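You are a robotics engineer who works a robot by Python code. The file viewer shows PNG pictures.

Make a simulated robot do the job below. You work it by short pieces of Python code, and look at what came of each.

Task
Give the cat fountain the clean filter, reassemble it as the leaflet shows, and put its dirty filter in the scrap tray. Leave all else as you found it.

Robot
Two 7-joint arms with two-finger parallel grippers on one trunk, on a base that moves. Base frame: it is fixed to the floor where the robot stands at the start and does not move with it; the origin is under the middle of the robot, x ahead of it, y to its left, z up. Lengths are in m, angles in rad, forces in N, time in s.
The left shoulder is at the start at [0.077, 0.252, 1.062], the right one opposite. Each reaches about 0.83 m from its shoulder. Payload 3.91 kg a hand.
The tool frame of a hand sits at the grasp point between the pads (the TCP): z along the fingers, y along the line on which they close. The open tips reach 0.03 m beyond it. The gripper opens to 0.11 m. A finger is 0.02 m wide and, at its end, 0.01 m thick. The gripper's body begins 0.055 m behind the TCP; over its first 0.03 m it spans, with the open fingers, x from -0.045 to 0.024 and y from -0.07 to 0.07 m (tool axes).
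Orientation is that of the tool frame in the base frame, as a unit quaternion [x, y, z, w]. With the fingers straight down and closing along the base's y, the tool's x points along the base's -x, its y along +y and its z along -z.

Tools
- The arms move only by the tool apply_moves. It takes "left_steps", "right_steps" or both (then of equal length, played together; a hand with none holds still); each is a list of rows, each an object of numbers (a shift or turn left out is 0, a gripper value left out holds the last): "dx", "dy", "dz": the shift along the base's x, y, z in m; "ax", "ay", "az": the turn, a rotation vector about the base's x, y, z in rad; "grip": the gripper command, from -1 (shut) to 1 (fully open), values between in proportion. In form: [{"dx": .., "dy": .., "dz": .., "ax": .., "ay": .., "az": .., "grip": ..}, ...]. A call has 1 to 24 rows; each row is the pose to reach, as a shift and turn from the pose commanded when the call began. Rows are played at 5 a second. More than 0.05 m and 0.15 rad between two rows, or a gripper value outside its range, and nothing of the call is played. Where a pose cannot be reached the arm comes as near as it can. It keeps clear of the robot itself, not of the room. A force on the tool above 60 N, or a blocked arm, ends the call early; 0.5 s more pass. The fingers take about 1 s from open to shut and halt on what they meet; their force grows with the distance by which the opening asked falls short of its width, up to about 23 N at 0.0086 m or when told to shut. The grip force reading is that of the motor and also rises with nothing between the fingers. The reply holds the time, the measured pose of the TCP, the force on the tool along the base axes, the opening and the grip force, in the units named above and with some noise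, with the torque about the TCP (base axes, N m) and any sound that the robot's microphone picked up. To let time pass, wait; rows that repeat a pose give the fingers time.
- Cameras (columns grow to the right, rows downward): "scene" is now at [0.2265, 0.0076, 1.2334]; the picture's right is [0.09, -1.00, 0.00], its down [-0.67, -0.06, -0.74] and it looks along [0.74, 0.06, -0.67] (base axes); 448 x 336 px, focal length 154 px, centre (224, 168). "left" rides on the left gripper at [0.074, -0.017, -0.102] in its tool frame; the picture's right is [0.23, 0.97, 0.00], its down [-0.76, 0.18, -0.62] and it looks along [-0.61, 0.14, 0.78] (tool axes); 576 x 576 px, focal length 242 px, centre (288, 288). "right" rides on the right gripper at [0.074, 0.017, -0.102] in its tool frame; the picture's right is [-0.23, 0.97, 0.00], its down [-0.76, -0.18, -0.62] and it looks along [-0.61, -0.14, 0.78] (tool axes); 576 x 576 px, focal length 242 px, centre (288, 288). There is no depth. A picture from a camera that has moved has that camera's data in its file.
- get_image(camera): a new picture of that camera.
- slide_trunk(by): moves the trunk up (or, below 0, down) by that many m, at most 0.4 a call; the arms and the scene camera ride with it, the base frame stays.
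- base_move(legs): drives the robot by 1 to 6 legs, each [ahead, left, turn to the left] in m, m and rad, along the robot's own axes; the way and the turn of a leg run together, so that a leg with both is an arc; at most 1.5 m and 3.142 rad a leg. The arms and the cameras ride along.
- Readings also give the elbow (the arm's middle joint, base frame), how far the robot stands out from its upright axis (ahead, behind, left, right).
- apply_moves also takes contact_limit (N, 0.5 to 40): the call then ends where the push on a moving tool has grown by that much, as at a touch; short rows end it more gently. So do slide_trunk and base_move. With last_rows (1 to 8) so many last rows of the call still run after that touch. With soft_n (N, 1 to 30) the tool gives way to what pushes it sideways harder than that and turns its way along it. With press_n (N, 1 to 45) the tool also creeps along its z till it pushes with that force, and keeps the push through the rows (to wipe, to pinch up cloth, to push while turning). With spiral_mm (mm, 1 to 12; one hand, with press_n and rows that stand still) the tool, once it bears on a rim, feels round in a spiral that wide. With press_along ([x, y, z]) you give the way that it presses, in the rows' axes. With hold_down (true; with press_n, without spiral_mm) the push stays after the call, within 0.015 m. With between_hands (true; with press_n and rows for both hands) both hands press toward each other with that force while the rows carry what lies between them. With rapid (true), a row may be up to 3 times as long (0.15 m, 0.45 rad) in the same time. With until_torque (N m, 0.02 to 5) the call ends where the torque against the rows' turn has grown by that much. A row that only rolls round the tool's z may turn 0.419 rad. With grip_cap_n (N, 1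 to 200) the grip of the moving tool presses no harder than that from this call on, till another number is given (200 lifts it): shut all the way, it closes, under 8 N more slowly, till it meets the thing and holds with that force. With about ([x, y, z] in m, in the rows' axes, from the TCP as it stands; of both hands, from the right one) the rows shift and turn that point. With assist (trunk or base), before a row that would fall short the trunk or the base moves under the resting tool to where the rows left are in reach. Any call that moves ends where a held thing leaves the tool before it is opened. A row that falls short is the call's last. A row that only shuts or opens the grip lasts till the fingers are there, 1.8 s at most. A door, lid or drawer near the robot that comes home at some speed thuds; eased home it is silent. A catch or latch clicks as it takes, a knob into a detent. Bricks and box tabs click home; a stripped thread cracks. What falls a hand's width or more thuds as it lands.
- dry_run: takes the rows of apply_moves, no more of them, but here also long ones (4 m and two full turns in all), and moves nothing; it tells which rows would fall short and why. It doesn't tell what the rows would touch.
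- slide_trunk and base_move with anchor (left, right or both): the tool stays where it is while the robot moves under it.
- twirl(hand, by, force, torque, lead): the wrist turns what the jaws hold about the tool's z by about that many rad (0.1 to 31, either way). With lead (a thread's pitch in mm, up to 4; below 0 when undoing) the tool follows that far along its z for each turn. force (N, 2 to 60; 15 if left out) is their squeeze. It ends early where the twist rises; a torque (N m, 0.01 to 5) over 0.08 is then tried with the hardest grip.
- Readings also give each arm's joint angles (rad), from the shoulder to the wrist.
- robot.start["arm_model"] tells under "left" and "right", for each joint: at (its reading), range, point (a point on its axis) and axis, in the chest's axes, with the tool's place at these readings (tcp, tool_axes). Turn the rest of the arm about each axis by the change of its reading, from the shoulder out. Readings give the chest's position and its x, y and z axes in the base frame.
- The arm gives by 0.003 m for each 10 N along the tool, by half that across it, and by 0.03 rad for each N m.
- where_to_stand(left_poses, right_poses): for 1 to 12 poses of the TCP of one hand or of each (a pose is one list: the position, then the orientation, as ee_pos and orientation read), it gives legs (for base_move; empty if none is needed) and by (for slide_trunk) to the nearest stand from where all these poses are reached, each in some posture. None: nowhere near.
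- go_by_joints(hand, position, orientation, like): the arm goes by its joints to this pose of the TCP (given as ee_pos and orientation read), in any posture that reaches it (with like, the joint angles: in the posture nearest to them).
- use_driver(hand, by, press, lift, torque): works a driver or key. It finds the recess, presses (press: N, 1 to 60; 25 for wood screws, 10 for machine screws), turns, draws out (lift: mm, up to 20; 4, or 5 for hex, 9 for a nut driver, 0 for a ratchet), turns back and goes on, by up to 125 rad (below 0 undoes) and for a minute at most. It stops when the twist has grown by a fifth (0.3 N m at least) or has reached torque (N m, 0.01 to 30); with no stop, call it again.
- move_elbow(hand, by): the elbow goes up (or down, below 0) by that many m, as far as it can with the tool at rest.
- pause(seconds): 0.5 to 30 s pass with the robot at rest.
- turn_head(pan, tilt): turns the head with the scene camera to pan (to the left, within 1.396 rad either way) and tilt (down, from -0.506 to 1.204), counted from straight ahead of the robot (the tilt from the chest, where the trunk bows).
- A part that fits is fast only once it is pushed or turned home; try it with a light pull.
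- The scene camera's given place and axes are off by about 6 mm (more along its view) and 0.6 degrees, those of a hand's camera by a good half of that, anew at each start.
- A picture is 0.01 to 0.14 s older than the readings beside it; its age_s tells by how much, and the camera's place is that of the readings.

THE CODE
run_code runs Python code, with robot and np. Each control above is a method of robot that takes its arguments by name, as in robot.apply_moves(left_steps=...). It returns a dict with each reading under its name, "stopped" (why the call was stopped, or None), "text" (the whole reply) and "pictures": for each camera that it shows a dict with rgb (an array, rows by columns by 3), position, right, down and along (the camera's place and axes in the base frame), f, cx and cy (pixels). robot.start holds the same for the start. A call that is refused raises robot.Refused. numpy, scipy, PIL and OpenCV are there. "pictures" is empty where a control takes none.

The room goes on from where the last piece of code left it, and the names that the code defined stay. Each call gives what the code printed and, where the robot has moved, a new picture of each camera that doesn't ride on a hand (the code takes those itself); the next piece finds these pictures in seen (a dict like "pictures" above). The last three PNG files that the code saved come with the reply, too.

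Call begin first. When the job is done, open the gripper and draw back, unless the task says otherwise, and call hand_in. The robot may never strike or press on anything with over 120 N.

Request:
begin()

```text
The code runs in /workdir/runs/start0.
time_s: 0.0
left_ee_pos: [0.4315, 0.0208, 1.1371]
left_orientation: [-0.002, 1.0, 0.0, 0.001]
left_force: [0.3, -0.8, -1.4]
left_moment: [-0.03, -0.02, 0.0]
left_grip_width: 0.1099
left_finger_force: 0.1
left_joint angles: [2.532, 0.218, -1.248, 1.548, -1.159, 1.96, -1.663]
left_elbow: [0.3776, 0.2969, 1.2003]
right_ee_pos: [0.3644, -0.3301, 1.1153]
right_orientation: [0.0, 1.0, 0.0, 0.0]
right_force: [0.5, 0.4, -0.3]
right_moment: [-0.03, 0.02, -0.01]
right_grip_width: 0.1096
right_finger_force: 0.0
right_joint angles: [0.511, 2.225, 0.518, 2.049, 2.346, -1.6, 0.686]
right_elbow: [0.1162, -0.5069, 1.2743]
trunk travel left (down, up): [-0.325, 0.189]
robot x, y, heading: [-0.0032, -0.0022, 0.003]
stands out: [0.481, 0.311, 0.366, 0.588]
chest position: [0.059, -0.001, 1.0728]
chest axes: [[0.8457, 0.0, -0.5337], [0.0, 1.0, 0.0], [0.5337, 0.0, 0.8457]]
head pan, tilt: [0.086, 0.731]
at 0 s; pictures: scene
```

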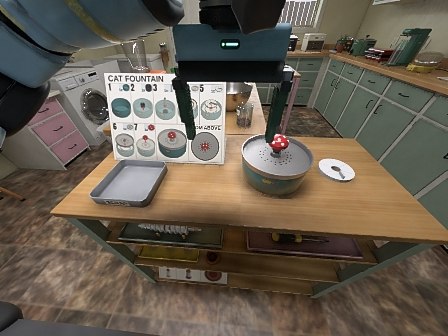

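```python
from PIL import Image
import json
def save(p,name,scale=1):
    im=Image.fromarray(p['rgb'].astype(np.uint8))
    if scale!=1: im=im.resize((int(im.width*scale),int(im.height*scale)),Image.LANCZOS)
    im.save(name)
for c in ['scene','left','right']:
    r=robot.get_image(camera=c)
    p=r['pictures'][c]
    print(c,{k:v for k,v in p.items() if k!='rgb'})
    save(p,c+'.png',3 if c=='scene' else 1.5)
print(r['text'])
print(robot.start.keys())
print(robot.start['arm_model'])
```

```text
scene {'position': array([0.2265, 0.0076, 1.2334]), 'right': array([ 0.0859, -0.9963,  0.    ]), 'down': array([-0.6652, -0.0573, -0.7445]), 'along': array([ 0.7417,  0.0639, -0.6677]), 'f': 154.5, 'cx': 224.0, 'cy': 168.0, 'age_s': 0.027}
left {'position': array([0.3575, 0.0034, 1.2382]), 'right': array([-0.2283,  0.9735, -0.001 ]), 'down': array([0.7615, 0.1792, 0.6229]), 'along': array([ 0.6066,  0.1414, -0.7823]), 'f': 242.3, 'cx': 288.0, 'cy': 288.0, 'age_s': 0.026}
right {'position': array([ 0.2896, -0.3121,  1.2172]), 'right': array([ 0.2265,  0.974 , -0.0015]), 'down': array([ 0.7612, -0.176 ,  0.6242]), 'along': array([ 0.6077, -0.1425, -0.7813]), 'f': 242.3, 'cx': 288.0, 'cy': 288.0, 'age_s': 0.029}
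taken
dict_keys(['stopped', 'text', 'time_s', 'left_ee_pos', 'left_orientation', 'left_force', 'left_moment', 'left_grip_width', 'left_finger_force', 'left_joint angles', 'left_elbow', 'right_ee_pos', 'right_orientation', 'right_force', 'right_moment', 'right_grip_width', 'right_finger_force', 'right_joint angles', 'right_elbow', 'trunk travel left (down, up)', 'robot x, y, heading', 'stands out', 'chest position', 'chest axes', 'head pan, tilt', 'pictures', 'arm_model'])
{'left': {'at': [2.53317, 0.21852, -1.24791, 1.54828, -1.15855, 1.96053, -1.66365], 'range': [[-1.15192, 2.96706], [-0.40143, 2.56563], [-2.56563, 2.56563], [0.03491, 2.51327], [-2.86234, 2.86234], [-2.00713, 2.00713], [-3.00197, 3.00197]], 'point': [[0.02, 0.182, 0.0], [0.02, 0.252, 0.0], [0.0757, 0.2736, 0.08], [0.2014, 0.2964, 0.2771], [0.2054, 0.213, 0.3371], [0.1782, 0.0207, 0.414], [0.2076, 0.0206, 0.3675]], 'axis': [[0.0, -1.0, 0.0], [-0.8206, 0.0, 0.5716], [-0.558, -0.2168, -0.8011], [0.8175, -0.3098, -0.4856], [0.1303, 0.9206, -0.3681], [0.8415, 0.0936, 0.532], [-0.5344, 0.0008, 0.8452]], 'slides': [False, False, False, False, False, False, False], 'tcp': [0.2798, 0.0205, 0.2534], 'tool_axes': [[-0.8452, -0.0009, -0.5344], [-0.0004, 1.0, -0.0012], [0.5344, -0.0008, -0.8452]]}, 'right': {'at': [0.51103, 2.2246, 0.51854, 2.04849, 2.34537, -1.59977, 0.68522], 'range': [[-1.15192, 2.96706], [-0.40143, 2.56563], [-2.56563, 2.56563], [0.03491, 2.51327], [-2.86234, 2.86234], [-2.00713, 2.00713], [-3.00197, 3.00197]], 'point': [[0.02, -0.182, 0.0], [0.02, -0.252, 0.0], [-0.0097, -0.3312, 0.053], [-0.0621, -0.5071, 0.1996], [0.0006, -0.4619, 0.2674], [0.134, -0.3298, 0.3589], [0.1634, -0.3297, 0.3124]], 'axis': [[0.0, -1.0, 0.0], [-0.8722, 0.0, -0.4891], [-0.2975, -0.7937, 0.5305], [-0.7695, 0.5283, 0.3588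], [0.6386, 0.6326, 0.4381], [0.5351, -0.7742, 0.3381], [0.5343, 0.0002, -0.8453]], 'slides': [False, False, False, False, False, False, False], 'tcp': [0.2355, -0.3297, 0.1983], 'tool_axes': [[-0.8453, -0.0001, -0.5343], [-0.0002, 1.0, 0.0001], [0.5343, 0.0002, -0.8453]]}}
at 0 s; pictures: scene.png, left.png, right.png
```

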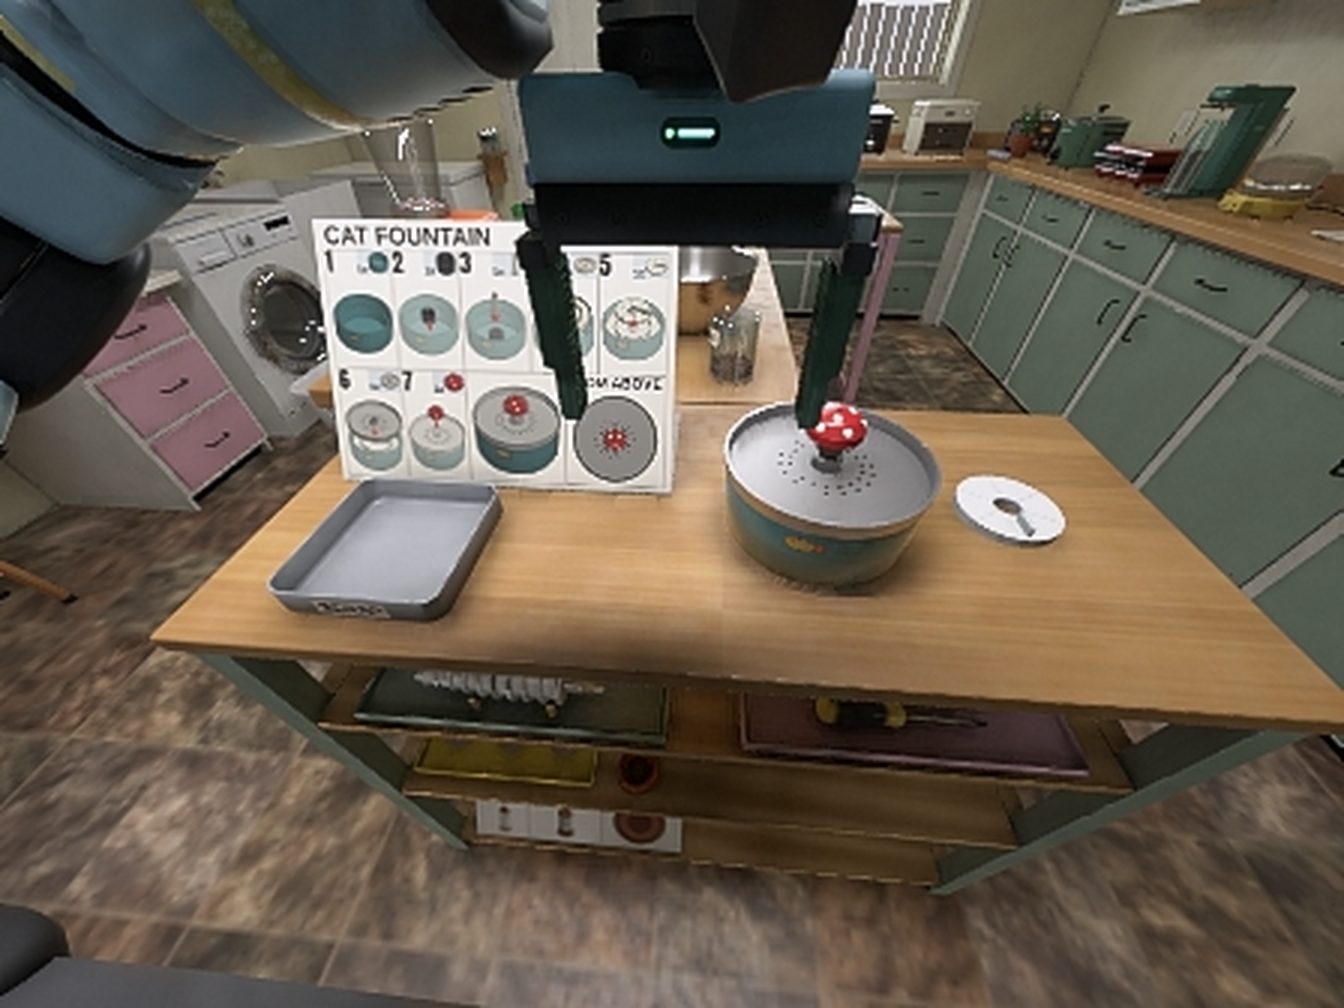

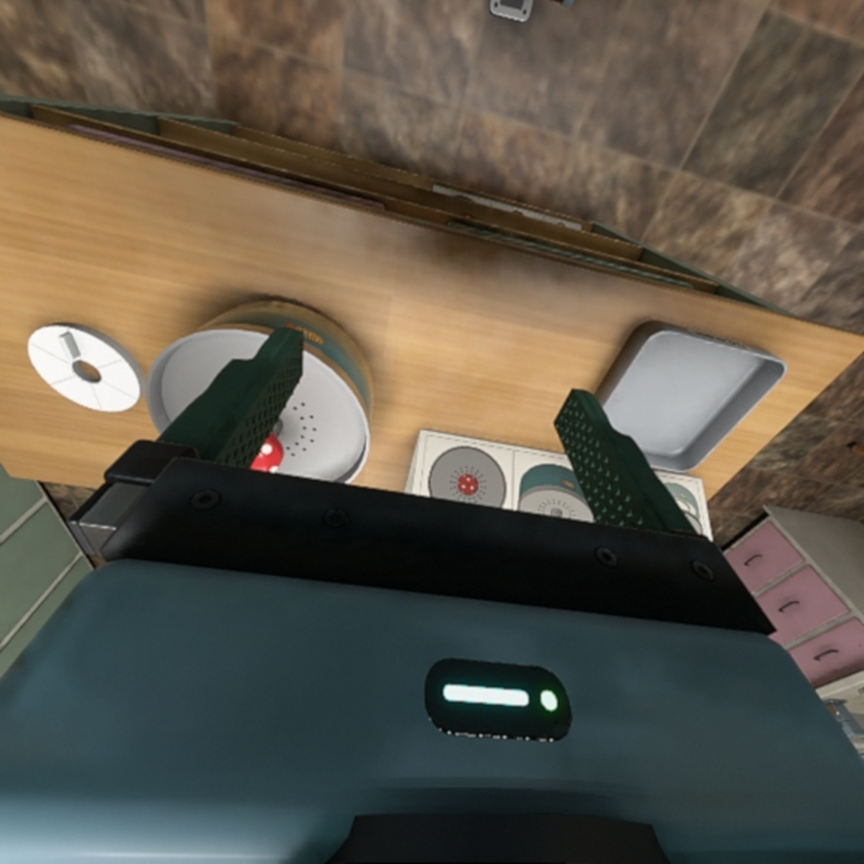

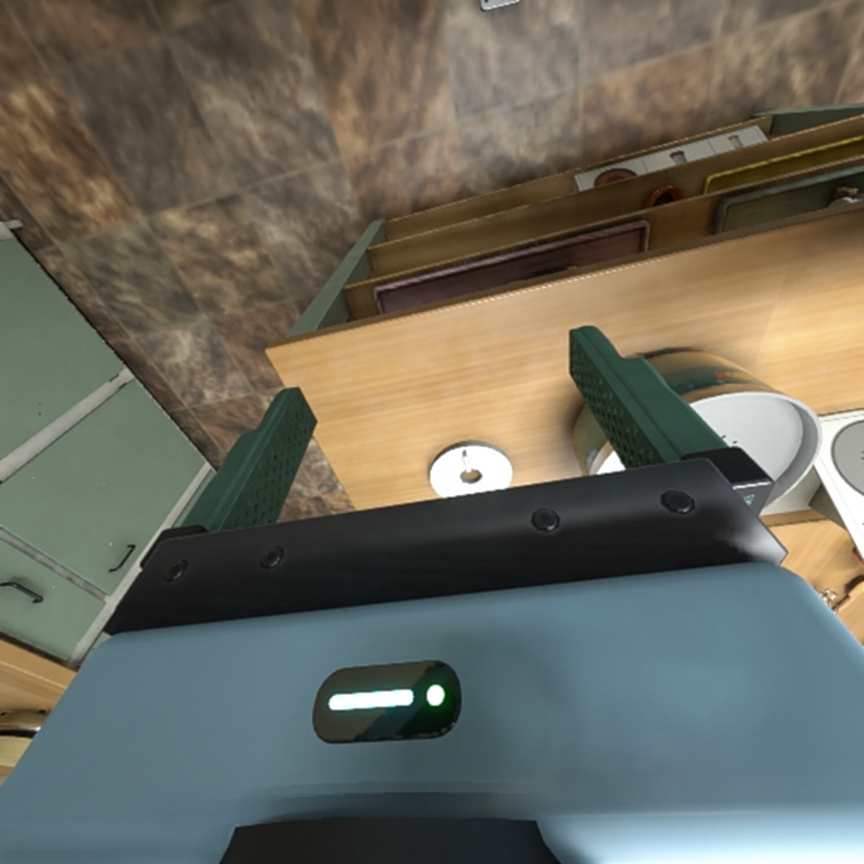

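```python
from scipy.spatial.transform import Rotation as Rot
P={}
for c in ['scene','left','right']:
    P[c]=robot.get_image(camera=c)['pictures'][c]
def ray(p,u,v):
    d=np.array(p['along'])+np.array(p['right'])*(u-p['cx'])/p['f']+np.array(p['down'])*(v-p['cy'])/p['f']
    return np.array(p['position']),d/np.linalg.norm(d)
def tri(obs):
    A=np.zeros((3,3));b=np.zeros(3)
    rs=[ray(*o) for o in obs]
    for o,d in rs:
        M=np.eye(3)-np.outer(d,d);A+=M;b+=M@o
    x=np.linalg.solve(A,b)
    return x,[float(np.linalg.norm(np.cross(x-o,d))) for o,d in rs]
def onz(p,u,v,z):
    o,d=ray(p,u,v);return o+d*(z-o[2])/d[2]
def proj(p,X):
    X=np.array(X)-np.array(p['position'])
    z=X@np.array(p['along'])
    return np.stack([p['cx']+p['f']*(X@np.array(p['right']))/z,p['cy']+p['f']*(X@np.array(p['down']))/z],-1)
np.set_printoptions(precision=4,suppress=True)
print('filter',tri([(P['scene'],1009/3,506/3),(P['left'],86/1.5,371/1.5),(P['right'],470/1.5,476/1.5)]))
print('mush',tri([(P['scene'],838/3,425/3),(P['left'],263/1.5,455/1.5)]))
print('table corner L',tri([(P['scene'],152/3,638/3),(P['left'],864/1.5,338/1.5)]))
print('leaflet above',tri([(P['scene'],615/3,438/3),(P['left'],467/1.5,485/1.5)]))
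print('tray corner',tri([(P['scene'],272/3,582/3),(P['left'],786/1.5,365/1.5)]))
```

```text
filter (array([ 0.65  , -0.3418,  0.8703]), [0.007061918120246259, 0.004893828432913951, 0.0035291781211307044])
mush (array([ 0.5922, -0.0993,  1.0093]), [0.009804565626047368, 0.009804565626047356])
table corner L (array([0.4103, 0.4812, 0.8762]), [0.0013056424313075275, 0.001305642431307453])
leaflet above (array([0.6475, 0.1096, 0.9484]), [0.0030966502417394282, 0.0030966502417393298])
tray corner (array([0.4404, 0.3611, 0.9305]), [0.002816597447951026, 0.0028165974479511086])
at 0 s; pictures: none, as the robot has not moved
```

```python
s=P['scene']
for n,(u,v) in dict(leafBR=(672,492),leafBL=(343,478),tabNL=(152,638),tabFR=(1062,417),tabFmid=(700,408),bowl_front=(820,586),tray1=(430,620),tray2=(275,605),filt=(1009,508)).items():
    print(n,onz(s,u/3,v/3,0.87))
state={}
def rd():
    r=robot.pause(seconds=0.5); return r
def pose(r,h): return np.array(r[h+'_ee_pos']),Rot.from_quat(r[h+'_orientation'])
RD=Rot.from_quat([0,1,0,0])
def show(r,h=None):
    for k in r:
        if k in('text','pictures'): continue
        if h and (k.startswith('left') or k.startswith('right')) and not k.startswith(h): continue
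        if k in ('chest axes','stands out','head pan, tilt','robot x, y, heading','chest position','trunk travel left (down, up)'): continue
        print(' ',k,r[k])
def mkrows(p0,R0,p1,R1,grip=None,step=0.04,astep=0.12,hold=0):
    d=np.array(p1)-p0; rv=(R1*R0.inv()).as_rotvec()
    n=max(1,int(np.ceil(max(np.linalg.norm(d)/step,np.linalg.norm(rv)/astep))))
    rows=[]
    for i in list(range(1,n+1))+[n]*hold:
        f=i/n
        row=dict(zip(['dx','dy','dz','ax','ay','az'],[float(x) for x in list(d*f)+list(rv*f)]))
        if grip is not None: row['grip']=grip
        rows.append(row)
    return rows
p0,R0=pose(robot.start,'left')
R1=Rot.from_rotvec([0,-0.8,0])*RD
rows=mkrows(p0,R0,[0.50,0.24,1.08],R1)
print(robot.dry_run(left_steps=rows)['text'])
```

```text
leafBR [0.6518 0.0442 0.87  ]
leafBL [0.6434 0.4571 0.87  ]
tabNL [0.413  0.4871 0.87  ]
tabFR [ 0.8727 -0.518   0.87  ]
tabFmid [0.8526 0.0186 0.87  ]
bowl_front [ 0.5226 -0.1126  0.87  ]
tray1 [0.4522 0.25   0.87  ]
tray2 [0.4556 0.4038 0.87  ]
filt [ 0.6569 -0.3487  0.87  ]
every row is in reach
at 0 s; pictures: scene
```

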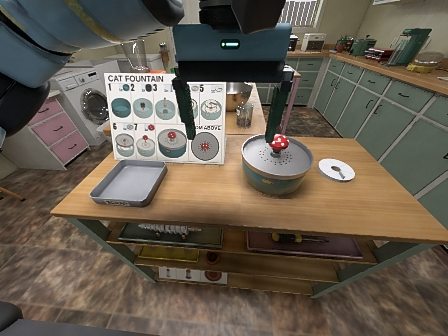

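```python
cmd={'left':pose(robot.start,'left'),'right':pose(robot.start,'right')}
last=robot.start
def go(h,p1=None,R1=None,grip=None,step=0.04,astep=0.12,hold=0,quiet=False,**kw):
    global last
    p0,R0=cmd[h]
    if p1 is None: p1=p0
    if R1 is None: R1=R0
    rows=mkrows(p0,R0,p1,R1,grip,step,astep,hold)
    assert len(rows)<=24,len(rows)
    r=getattr(robot,'apply_moves')(**{h+'_steps':rows},**kw)
    last=r
    pm,Rm=pose(r,h)
    err=np.linalg.norm(pm-np.array(p1)); aerr=(Rm*R1.inv()).magnitude()
    if r['stopped'] or err>0.006 or aerr>0.04 or kw.get('press_n') or kw.get('soft_n'):
        cmd[h]=(pm,Rm)
    else: cmd[h]=(np.array(p1,float),R1)
    if not quiet: print(h,'pos',pm,'err %.4f %.3f'%(err,aerr),'F',r[h+'_force'],'M',r[h+'_moment'],'w',r[h+'_grip_width'],'ff',r[h+'_finger_force'],'stopped',r['stopped'])
    return r
def cam(c):
    return robot.get_image(camera=c)['pictures'][c]
r=go('left',[0.51,0.26,1.085],Rot.from_rotvec([0,-1.15,0])*RD)
print(r['text'])
L1=cam('left'); 
im=Image.fromarray(L1['rgb']).rotate(180).resize((1152,1152),Image.LANCZOS); im.save('left.png')
```

```text
left pos [0.511  0.2595 1.0859] err 0.0014 0.006 F [-0.6, -0.8, 0.3] M [0.02, -0.02, 0.01] w 0.1099 ff 0.1 stopped None
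time_s: 2.6
left_ee_pos: [0.511, 0.2595, 1.0859]
left_orientation: [0.003, 0.839, 0.0, 0.544]
left_force: [-0.6, -0.8, 0.3]
left_moment: [0.02, -0.02, 0.01]
left_grip_width: 0.1099
left_finger_force: 0.1
left_joint angles: [2.433, 1.157, -1.491, 2.429, -2.33, 1.382, -1.813]
left_elbow: [0.2306, 0.5464, 1.1123]
right_ee_pos: [0.3645, -0.3305, 1.1152]
right_orientation: [0.0, 1.0, 0.0, 0.001]
right_force: [-1.2, 0.1, 0.1]
right_moment: [-0.03, 0.01, 0.03]
right_grip_width: 0.1096
right_finger_force: 0.2
right_joint angles: [0.511, 2.224, 0.518, 2.049, 2.346, -1.599, 0.686]
right_elbow: [0.1162, -0.5069, 1.2743]
left joints allow a turn about the tool's z of: [1.222, -5.585]
trunk travel left (down, up): [-0.325, 0.189]
robot x, y, heading: [-0.0032, -0.0023, 0.003]
stands out: [0.543, 0.311, 0.608, 0.589]
chest position: [0.0591, -0.0013, 1.0729]
chest axes: [[0.8457, 0.0001, -0.5337], [0.0, 1.0, 0.0003], [0.5337, -0.0003, 0.8457]]
head pan, tilt: [0.086, 0.731]
at 3 s; pictures: scene, left.png
```

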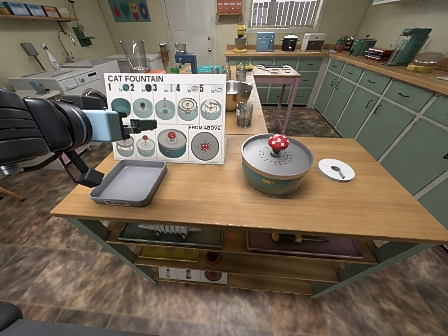

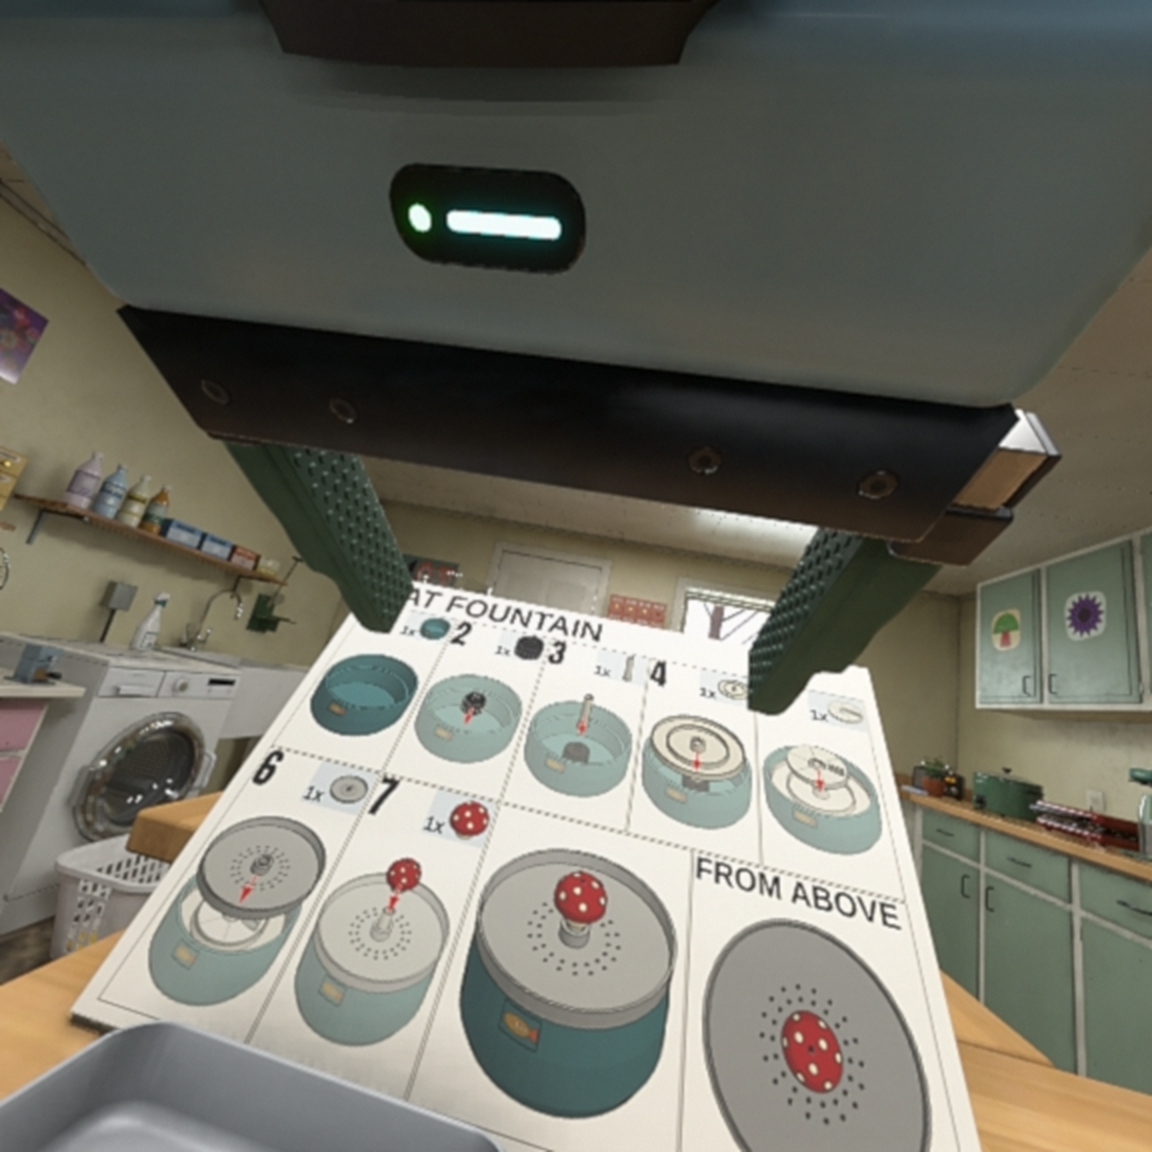

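```python
import cv2
def ro(u,v,s=2): return 576-u/s,576-v/s
s=seen['scene']
TR,e=tri([(s,226,73.5),(L1,*ro(862,668))]);print(TR,e)
BL,e=tri([(P['scene'],343/3,478/3),(L1,*ro(75,1018))]);print(BL,e)
AB,e=tri([(P['scene'],615/3,438/3),(L1,*ro(812,1050)),(P['left'],467/1.5,485/1.5)]);print(AB,e)
M7,e=tri([(P['scene'],453/3,382/3),(L1,*ro(470,818))]);print(M7,e)
B1,e=tri([(P['scene'],378/3,263/3),(L1,*ro(435,628))]);print(B1,e)
def rect(p,O,U,V,W,H,res):
    # O top-left, U right, V down (unit), W,H in m, res m/px
    a,b=np.meshgrid(np.arange(int(W/res))*res,np.arange(int(H/res))*res)
    X=np.array(O)+a[...,None]*np.array(U)+b[...,None]*np.array(V)
    uv=proj(p,X).astype(np.float32)
    return cv2.remap(p['rgb'],uv[...,0]-0.5,uv[...,1]-0.5,cv2.INTER_CUBIC)
```

```text
[0.8141 0.0523 1.1268] [0.002101427764432515, 0.002101427764432466]
[0.7165 0.5362 0.8067] [0.0004731881926111603, 0.00047318819261122133]
[0.684  0.1212 0.9182] [0.006207765614711243, 0.0015513536798501641, 0.005045502256380202]
[0.7305 0.3254 0.9647] [0.003052744804873992, 0.003052744804874018]
[0.7823 0.403  1.085 ] [0.005136709653450177, 0.005136709653450141]
at 3 s; pictures: none, as the robot has not moved
```

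```python
r=go('left',[0.62,0.15,1.115],Rot.from_rotvec([0,-1.0,0])*RD)
L2=cam('left'); 
im=Image.fromarray(L2['rgb']).rotate(180).resize((1152,1152),Image.LANCZOS); im.save('left.png')
```

```text
left pos [0.6187 0.1507 1.1168] err 0.0023 0.002 F [-0.4, 0.0, -0.1] M [-0.03, 0.0, -0.02] w 0.1099 ff 0.0 stopped None
at 4 s; pictures: scene, left.png
```

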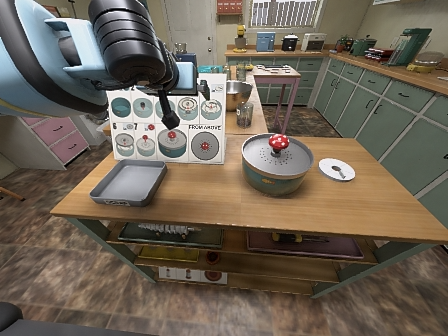

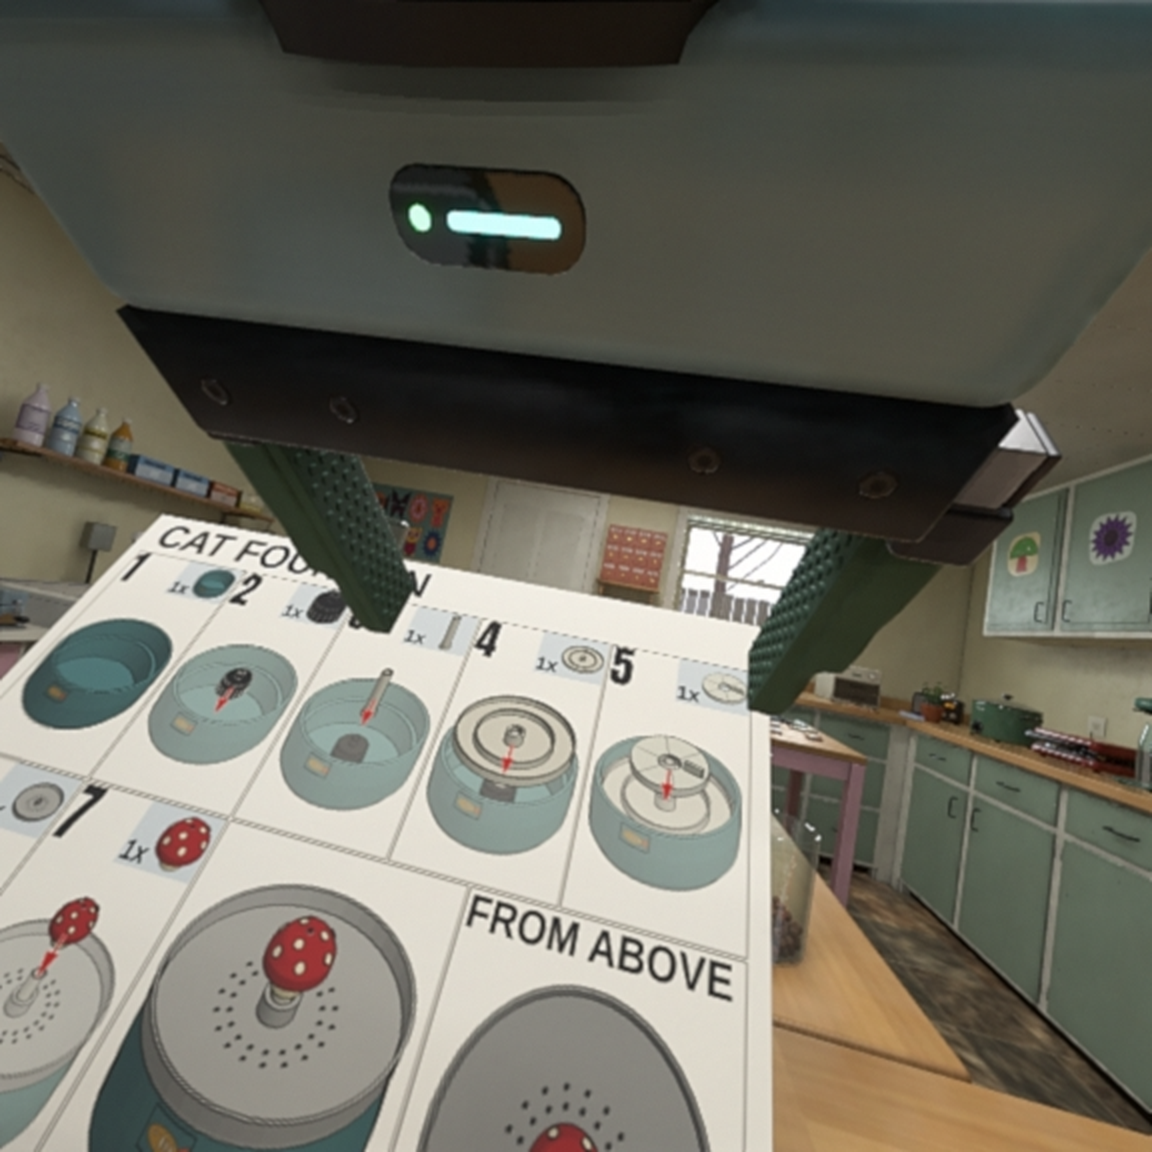

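```python
pts=[]
for a,b in [((470,818),(185,843)),((435,628),(214,583)),((733,689),(583,660)),((821,790),(668,800)),((581,896),(300,955)),((697,855),(471,892))]:
    X,e=tri([(L1,*ro(*a)),(L2,*ro(*b))]);print(X,e);pts.append(X)
pts=np.array(pts);c=pts.mean(0);n=np.linalg.svd(pts-c)[2][2];print(c,n,(pts-c)@n)
crop=Image.fromarray(L2['rgb']).rotate(180).crop((200,300,400,460)).resize((1200,960),Image.LANCZOS);crop.save('c.png')
```

```text
[0.7076 0.3216 0.9734] [5.534432253782371e-05, 5.534432253779189e-05]
[0.771  0.403  1.0882] [0.0007705380565646566, 0.0007705380565645201]
[0.7779 0.1614 1.088 ] [0.00022249869614693769, 0.0002224986961471245]
[0.7464 0.1041 1.0322] [3.628305940579679e-05, 3.6283059405886905e-05]
[0.6951 0.2461 0.9522] [4.726965262619545e-06, 4.726965262634742e-06]
[0.7128 0.1839 0.9839] [0.0008098636989519625, 0.0008098636989518862]
[0.7351 0.2367 1.0196] [ 0.8605  0.0198 -0.509 ] [ 0.0016 -0.0007  0.0005  0.0006  0.     -0.0021]
at 4 s; pictures: c.png
```

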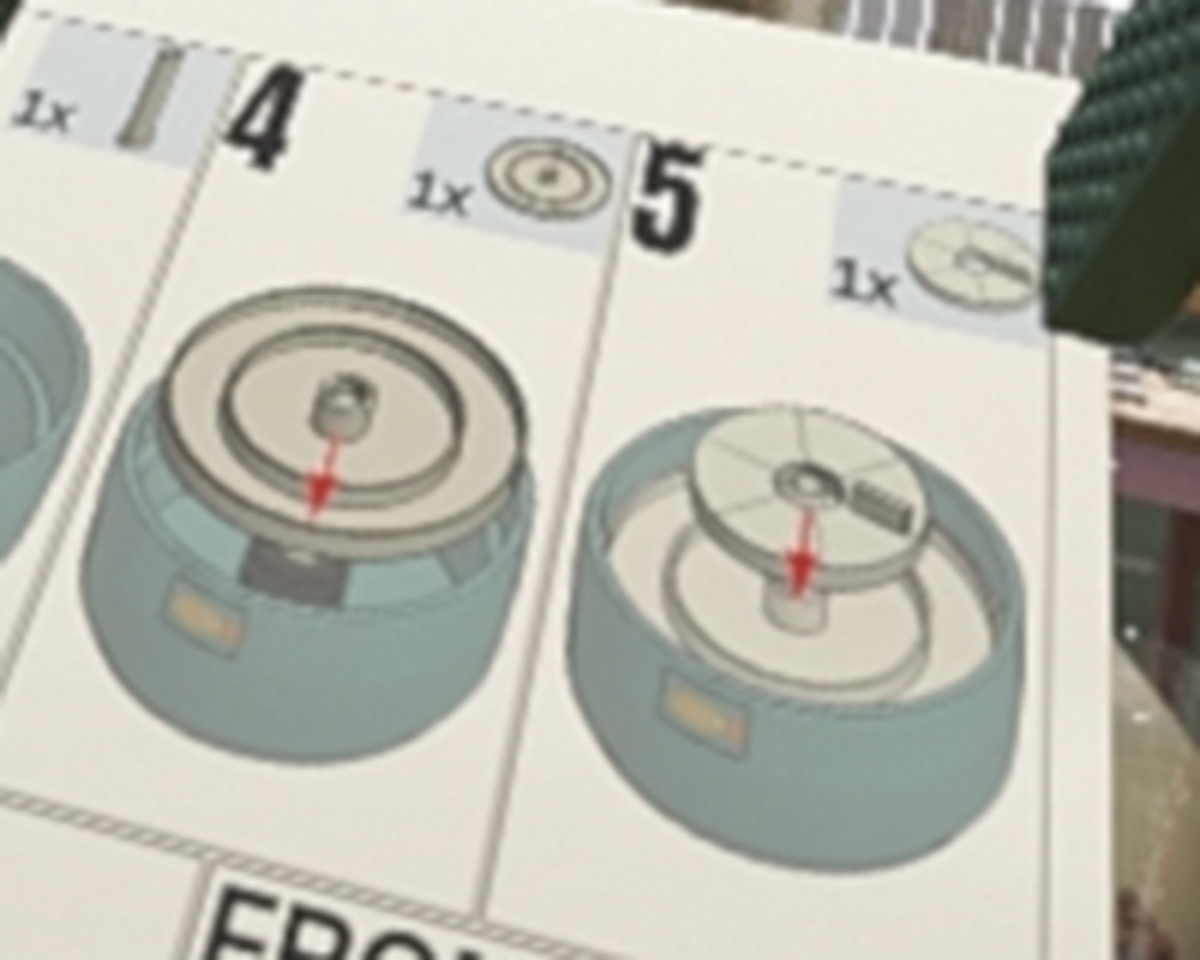

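```python
nL=np.array([0.863,0.005,-0.505]);nL/=np.linalg.norm(nL);cL=c.copy()
U=np.cross(nL,[0,0,1]);U/=np.linalg.norm(U); V=np.cross(nL,U);print(U,V)
O=cL-U*0.24-V*0.15
Image.fromarray(rect(L2,O,U,V,0.46,0.34,0.00035)).save('a.png')
r=go('left',[0.575,0.36,1.045],Rot.from_rotvec([0,-0.85,0])*RD)
L3=cam('left')
Image.fromarray(rect(L3,O+V*0.14,U,V,0.3,0.2,0.00022)).save('b.png')
```

```text
[ 0.0058 -1.      0.    ] [-0.505  -0.0029 -0.8631]
left pos [0.5747 0.3589 1.0478] err 0.0030 0.006 F [0.4, -0.7, -0.9] M [0.0, -0.02, 0.0] w 0.1099 ff 0.0 stopped None
at 6 s; pictures: scene, a.png, b.png
```

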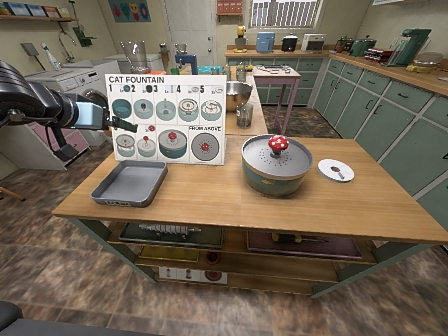

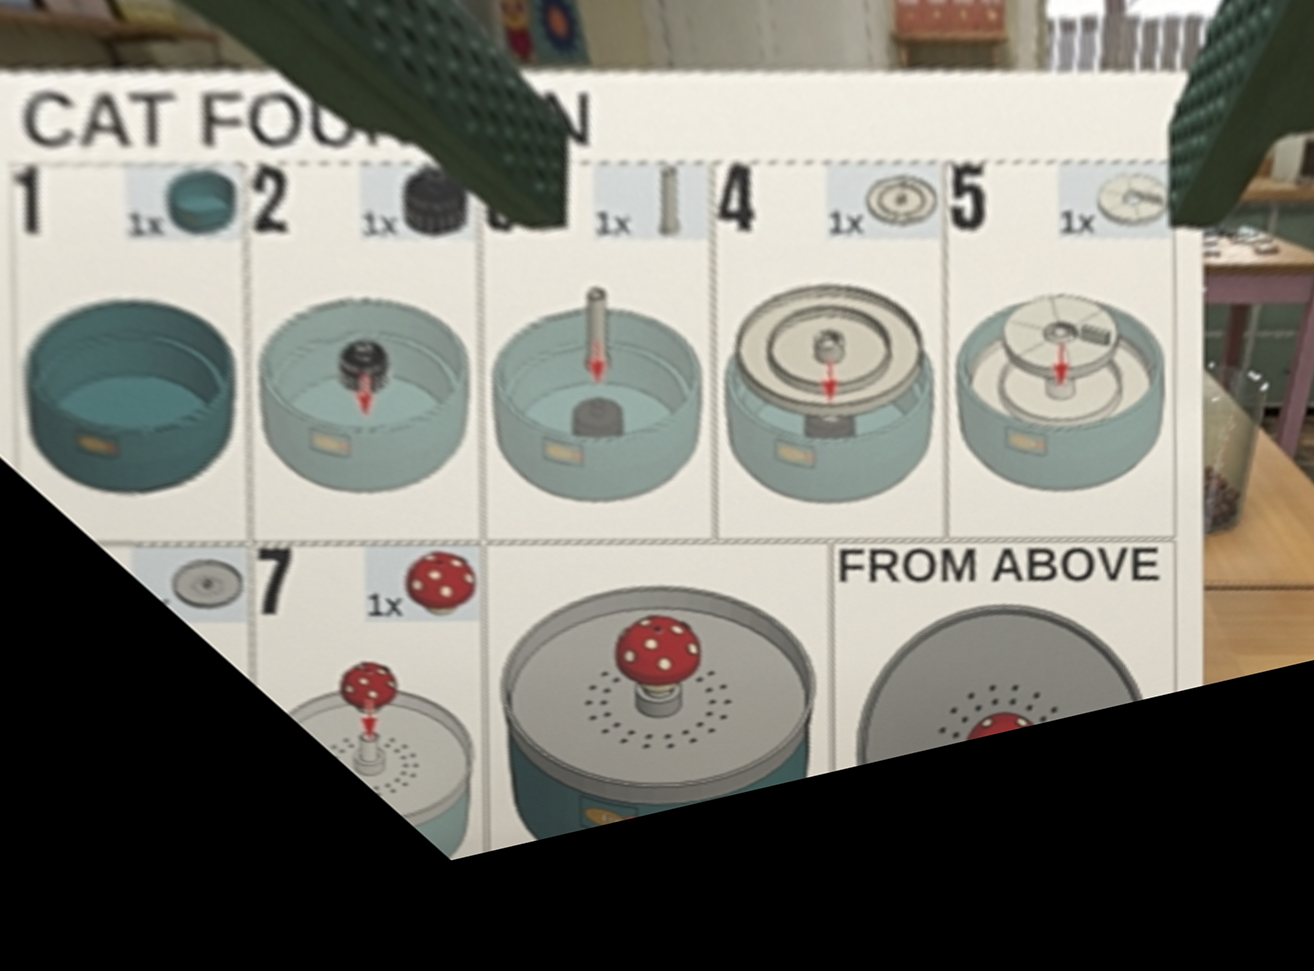

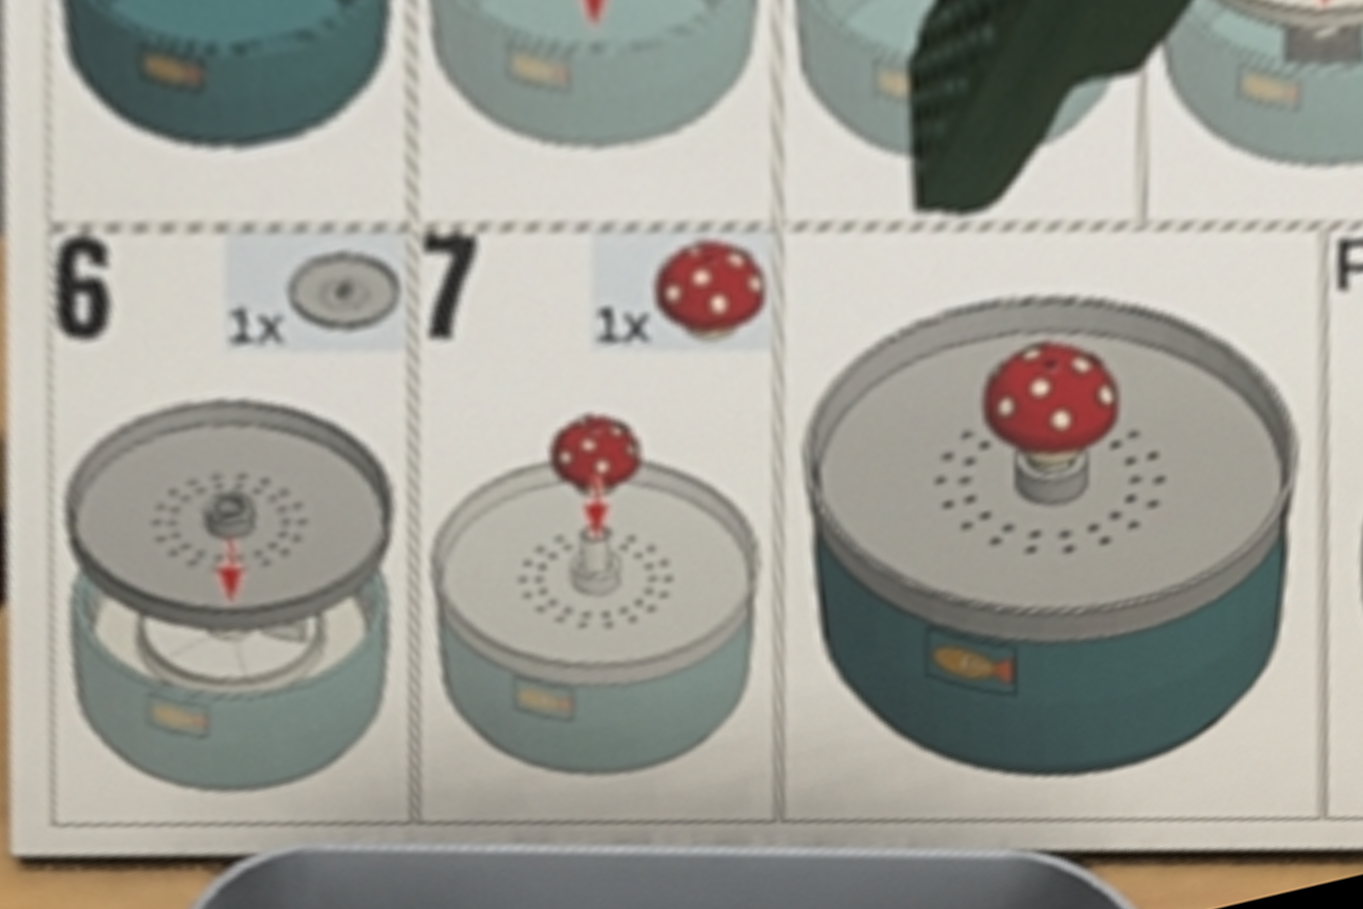

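```python
r=go('left',[0.44,0.33,1.06],Rot.from_rotvec([0,-0.3,0])*RD)
L4=cam('left')
def up(p,name,s=2,box=None):
    im=Image.fromarray(p['rgb']).rotate(180)
    if box: im=im.crop(box)
    im.resize((int(im.width*s),int(im.height*s)),Image.LANCZOS).save(name)
up(L4,'left.png')
r=go('right',[0.55,-0.14,1.13],RD)
R1p=cam('right');up(R1p,'right.png')
show(r,'right')
```

```text
left pos [0.4401 0.3297 1.0618] err 0.0018 0.009 F [-0.3, 0.0, -0.2] M [0.01, 0.0, 0.0] w 0.1099 ff 0.0 stopped None
right pos [ 0.5103 -0.1794  1.1259] err 0.0561 0.010 F [0.1, 0.4, 0.8] M [-0.01, 0.0, 0.04] w 0.1096 ff 0.1 stopped None
  stopped None
  time_s 9.3
  right_ee_pos [0.5103, -0.1794, 1.1259]
  right_orientation [0.005, 1.0, 0.001, -0.001]
  right_force [0.1, 0.4, 0.8]
  right_moment [-0.01, 0.0, 0.04]
  right_grip_width 0.1096
  right_finger_force 0.1
  right_joint angles [-0.456, 2.562, 1.538, 1.51, 2.028, -1.859, 1.0]
  right_elbow [0.3273, -0.4108, 1.2142]
  right hand out of reach, approached as far as the arm can row 6 (row 6: joint 2 at its end (1 is at the shoulder); short by 0.02 m and 0.0 rad)
  right joints allow a turn about the tool's z of [1.92, -4.014]
at 9 s; pictures: scene, left.png, right.png
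```

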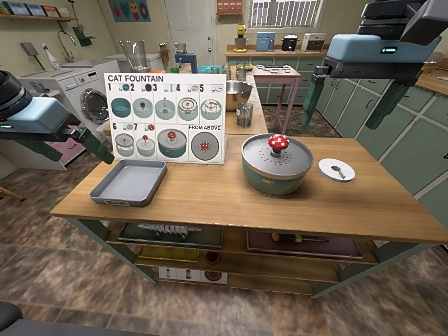

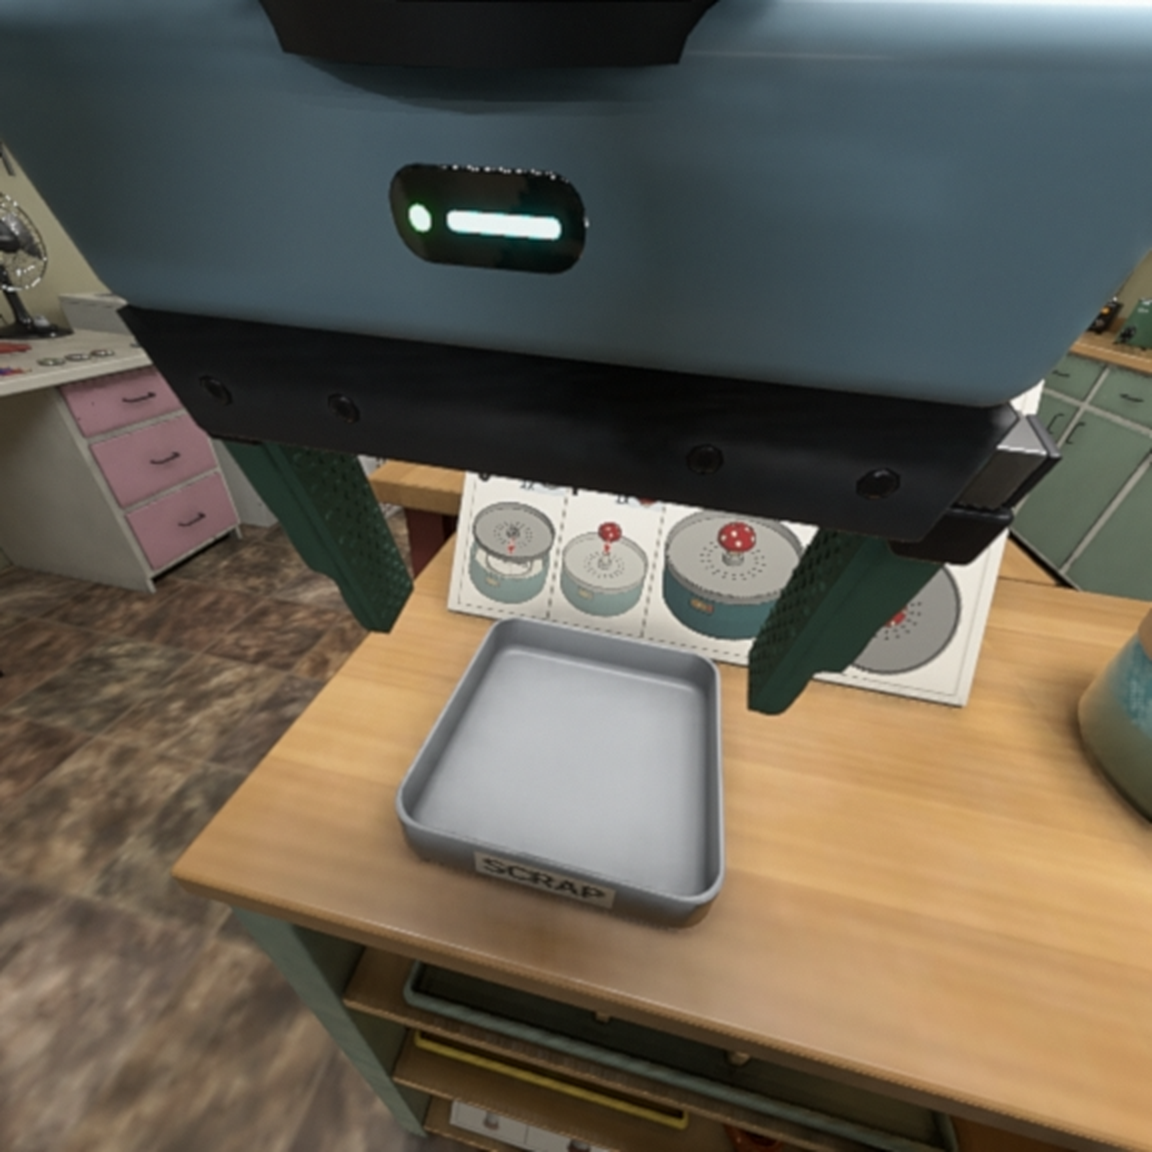

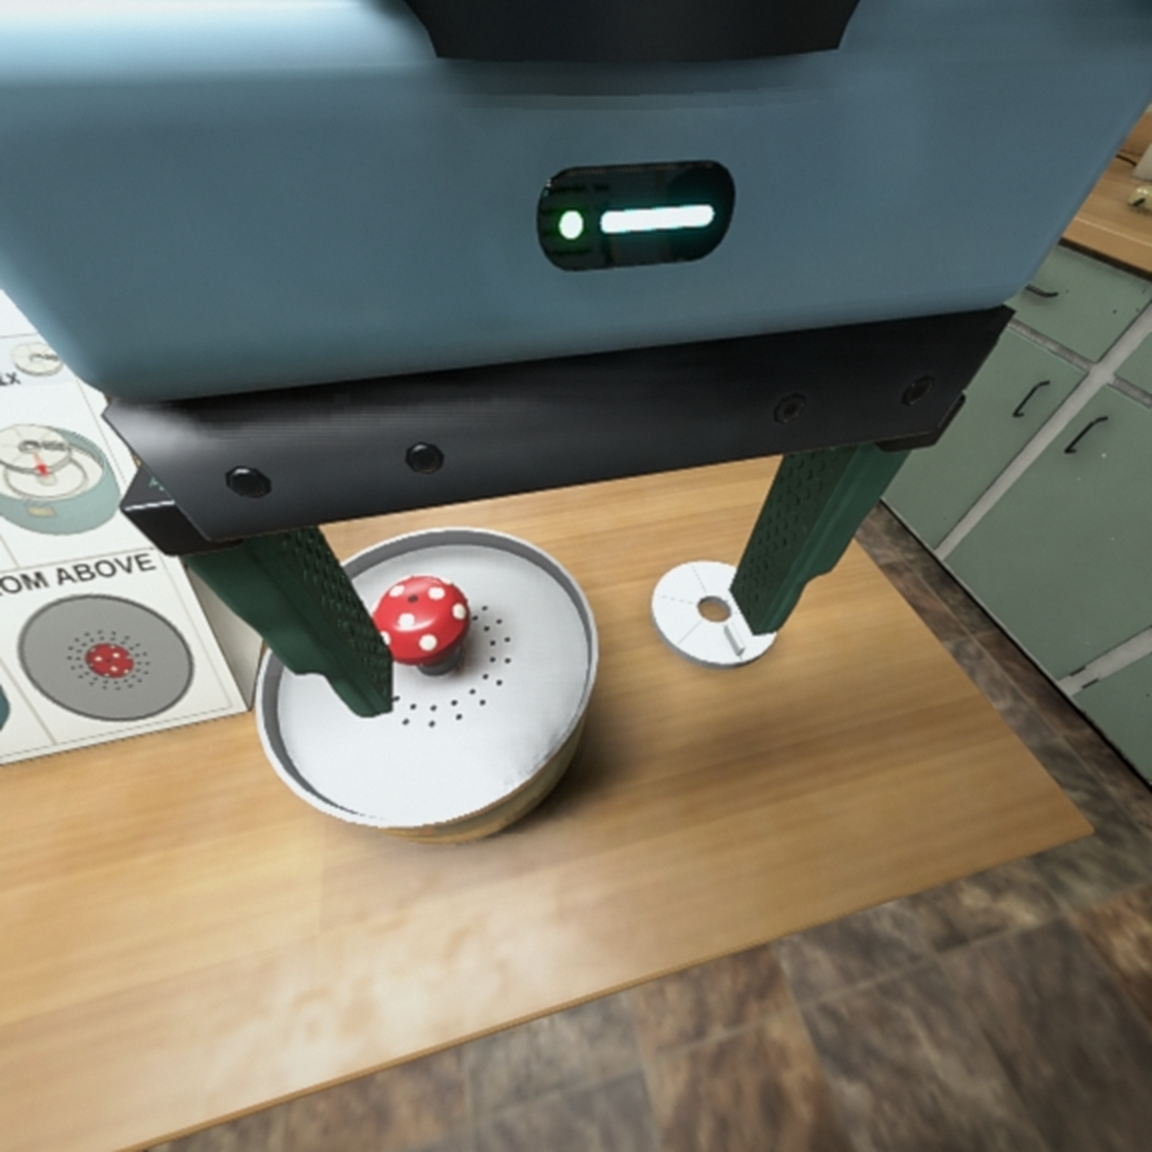

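```python
q=[0,1,0,0]
poses=[[0.62,-0.12,1.0]+q,[0.62,-0.12,1.13]+q,[0.65,-0.345,0.91]+q,[0.52,0.08,0.92]+q,[0.52,0.08,1.1]+q]
print(robot.where_to_stand(right_poses=poses)['text'])
poses=[[0.62,-0.12,1.0]+q,[0.62,-0.12,1.13]+q,[0.53,0.32,0.91]+q,[0.52,0.08,0.92]+q,[0.52,0.08,1.1]+q]
print(robot.where_to_stand(left_poses=poses)['text'])
r=robot.slide_trunk(by=0.15)
print(r['text'])
```

```text
legs: [[0.075, 0.0, 0.0], [0.0, 0.0, 0.262]]
by: 0.0
legs: [[0.075, -0.15, 0.0], [0.0, 0.0, -0.262]]
by: 0.0
time_s: 11.7
left_ee_pos: [0.4429, 0.3295, 1.2086]
left_orientation: [0.003, 0.989, -0.002, 0.147]
left_force: [0.0, -0.6, -0.2]
left_moment: [-0.04, 0.03, 0.0]
left_grip_width: 0.1099
left_finger_force: 0.2
left_joint angles: [1.803, 1.066, -0.937, 1.997, -1.592, 1.929, -2.274]
left_elbow: [0.22, 0.5328, 1.2303]
right_ee_pos: [0.4396, -0.1825, 1.3955]
right_orientation: [0.004, 0.991, 0.004, 0.131]
right_force: [0.1, 0.2, 0.6]
right_moment: [0.01, 0.02, 0.01]
right_grip_width: 0.1096
right_finger_force: 0.1
right_joint angles: [-0.469, 2.56, 1.543, 1.496, 2.025, -1.864, 0.99]
right_elbow: [0.2383, -0.408, 1.4344]
trunk travel left (down, up): [-0.475, 0.039]
robot x, y, heading: [-0.0031, -0.0022, 0.003]
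stands out: [0.468, 0.28, 0.61, 0.478]
chest position: [0.0162, 0.0003, 1.225]
chest axes: [[0.9586, 0.0, -0.2846], [0.0, 1.0, -0.0001], [0.2846, 0.0001, 0.9586]]
head pan, tilt: [0.086, 0.731]
the right hand was carried 0.071 m aside
at 12 s; pictures: scene
```

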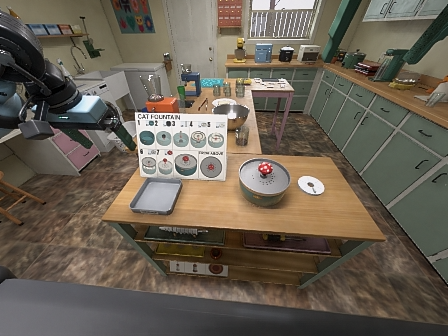

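```python
AM=robot.start['arm_model']
def fk(h,qj):
    m=AM[h];Rm=np.eye(3);t=np.zeros(3);pts=[]
    for i in range(7):
        a=np.array(m['axis'][i]);a=a/np.linalg.norm(a);p=np.array(m['point'][i])
        pts.append(Rm@p+t)
        Ri=Rot.from_rotvec(a*(qj[i]-m['at'][i])).as_matrix()
        t=Rm@(p-Ri@p)+t;Rm=Rm@Ri
    return Rm@np.array(m['tcp'])+t,Rm@np.array(m['tool_axes']).T,pts
def chest(r): return np.array(r['chest position']),np.array(r['chest axes']).T
cp,cR=chest(r)
for h in ['left','right']:
    p,Rm,_=fk(h,r[h+'_joint angles']);print(cp+cR@p,r[h+'_ee_pos'])
from scipy.optimize import least_squares
def ik(h,p,Rt,cp,cR,q0,w=0.02):
    rg=np.array(AM[h]['range']);mid=rg.mean(1);hw=(rg[:,1]-rg[:,0])/2
    pc=cR.T@(np.array(p)-cp);Rc=cR.T@Rt.as_matrix()
    def f(qj):
        pp,RR,_=fk(h,qj)
        return np.r_[(pp-pc)*10,Rot.from_matrix(RR@Rc.T).as_rotvec()*3,w*((qj-mid)/hw)**3]
    s=least_squares(f,np.clip(q0,rg[:,0]+1e-3,rg[:,1]-1e-3),bounds=(rg[:,0],rg[:,1]))
    return s.x,np.linalg.norm(s.fun[:6]),np.min(np.minimum(s.x-rg[:,0],rg[:,1]-s.x))
rs0=np.array([2.0,0.6,-1.0,1.5,-1.2,1.7,-1.8]);
print(AM['right']['range'])
print(onz(P['left'],510/1.5,20/1.5,0.05),onz(P['right'],500/1.5,8/1.5,0.05))
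r=robot.turn_head(pan=0,tilt=1.15)
save(r['pictures']['scene'] if r['pictures'] else cam('scene'),'s.png',2.5)
```

```text
[0.441  0.33   1.2089] [0.4429, 0.3295, 1.2086]
[ 0.4392 -0.183   1.3969] [0.4396, -0.1825, 1.3955]
[[-1.15192, 2.96706], [-0.40143, 2.56563], [-2.56563, 2.56563], [0.03491, 2.51327], [-2.86234, 2.86234], [-2.00713, 2.00713], [-3.00197, 3.00197]]
[0.1136 0.1209 0.05  ] [ 0.1057 -0.1227  0.05  ]
at 13 s; pictures: scene, s.png
```

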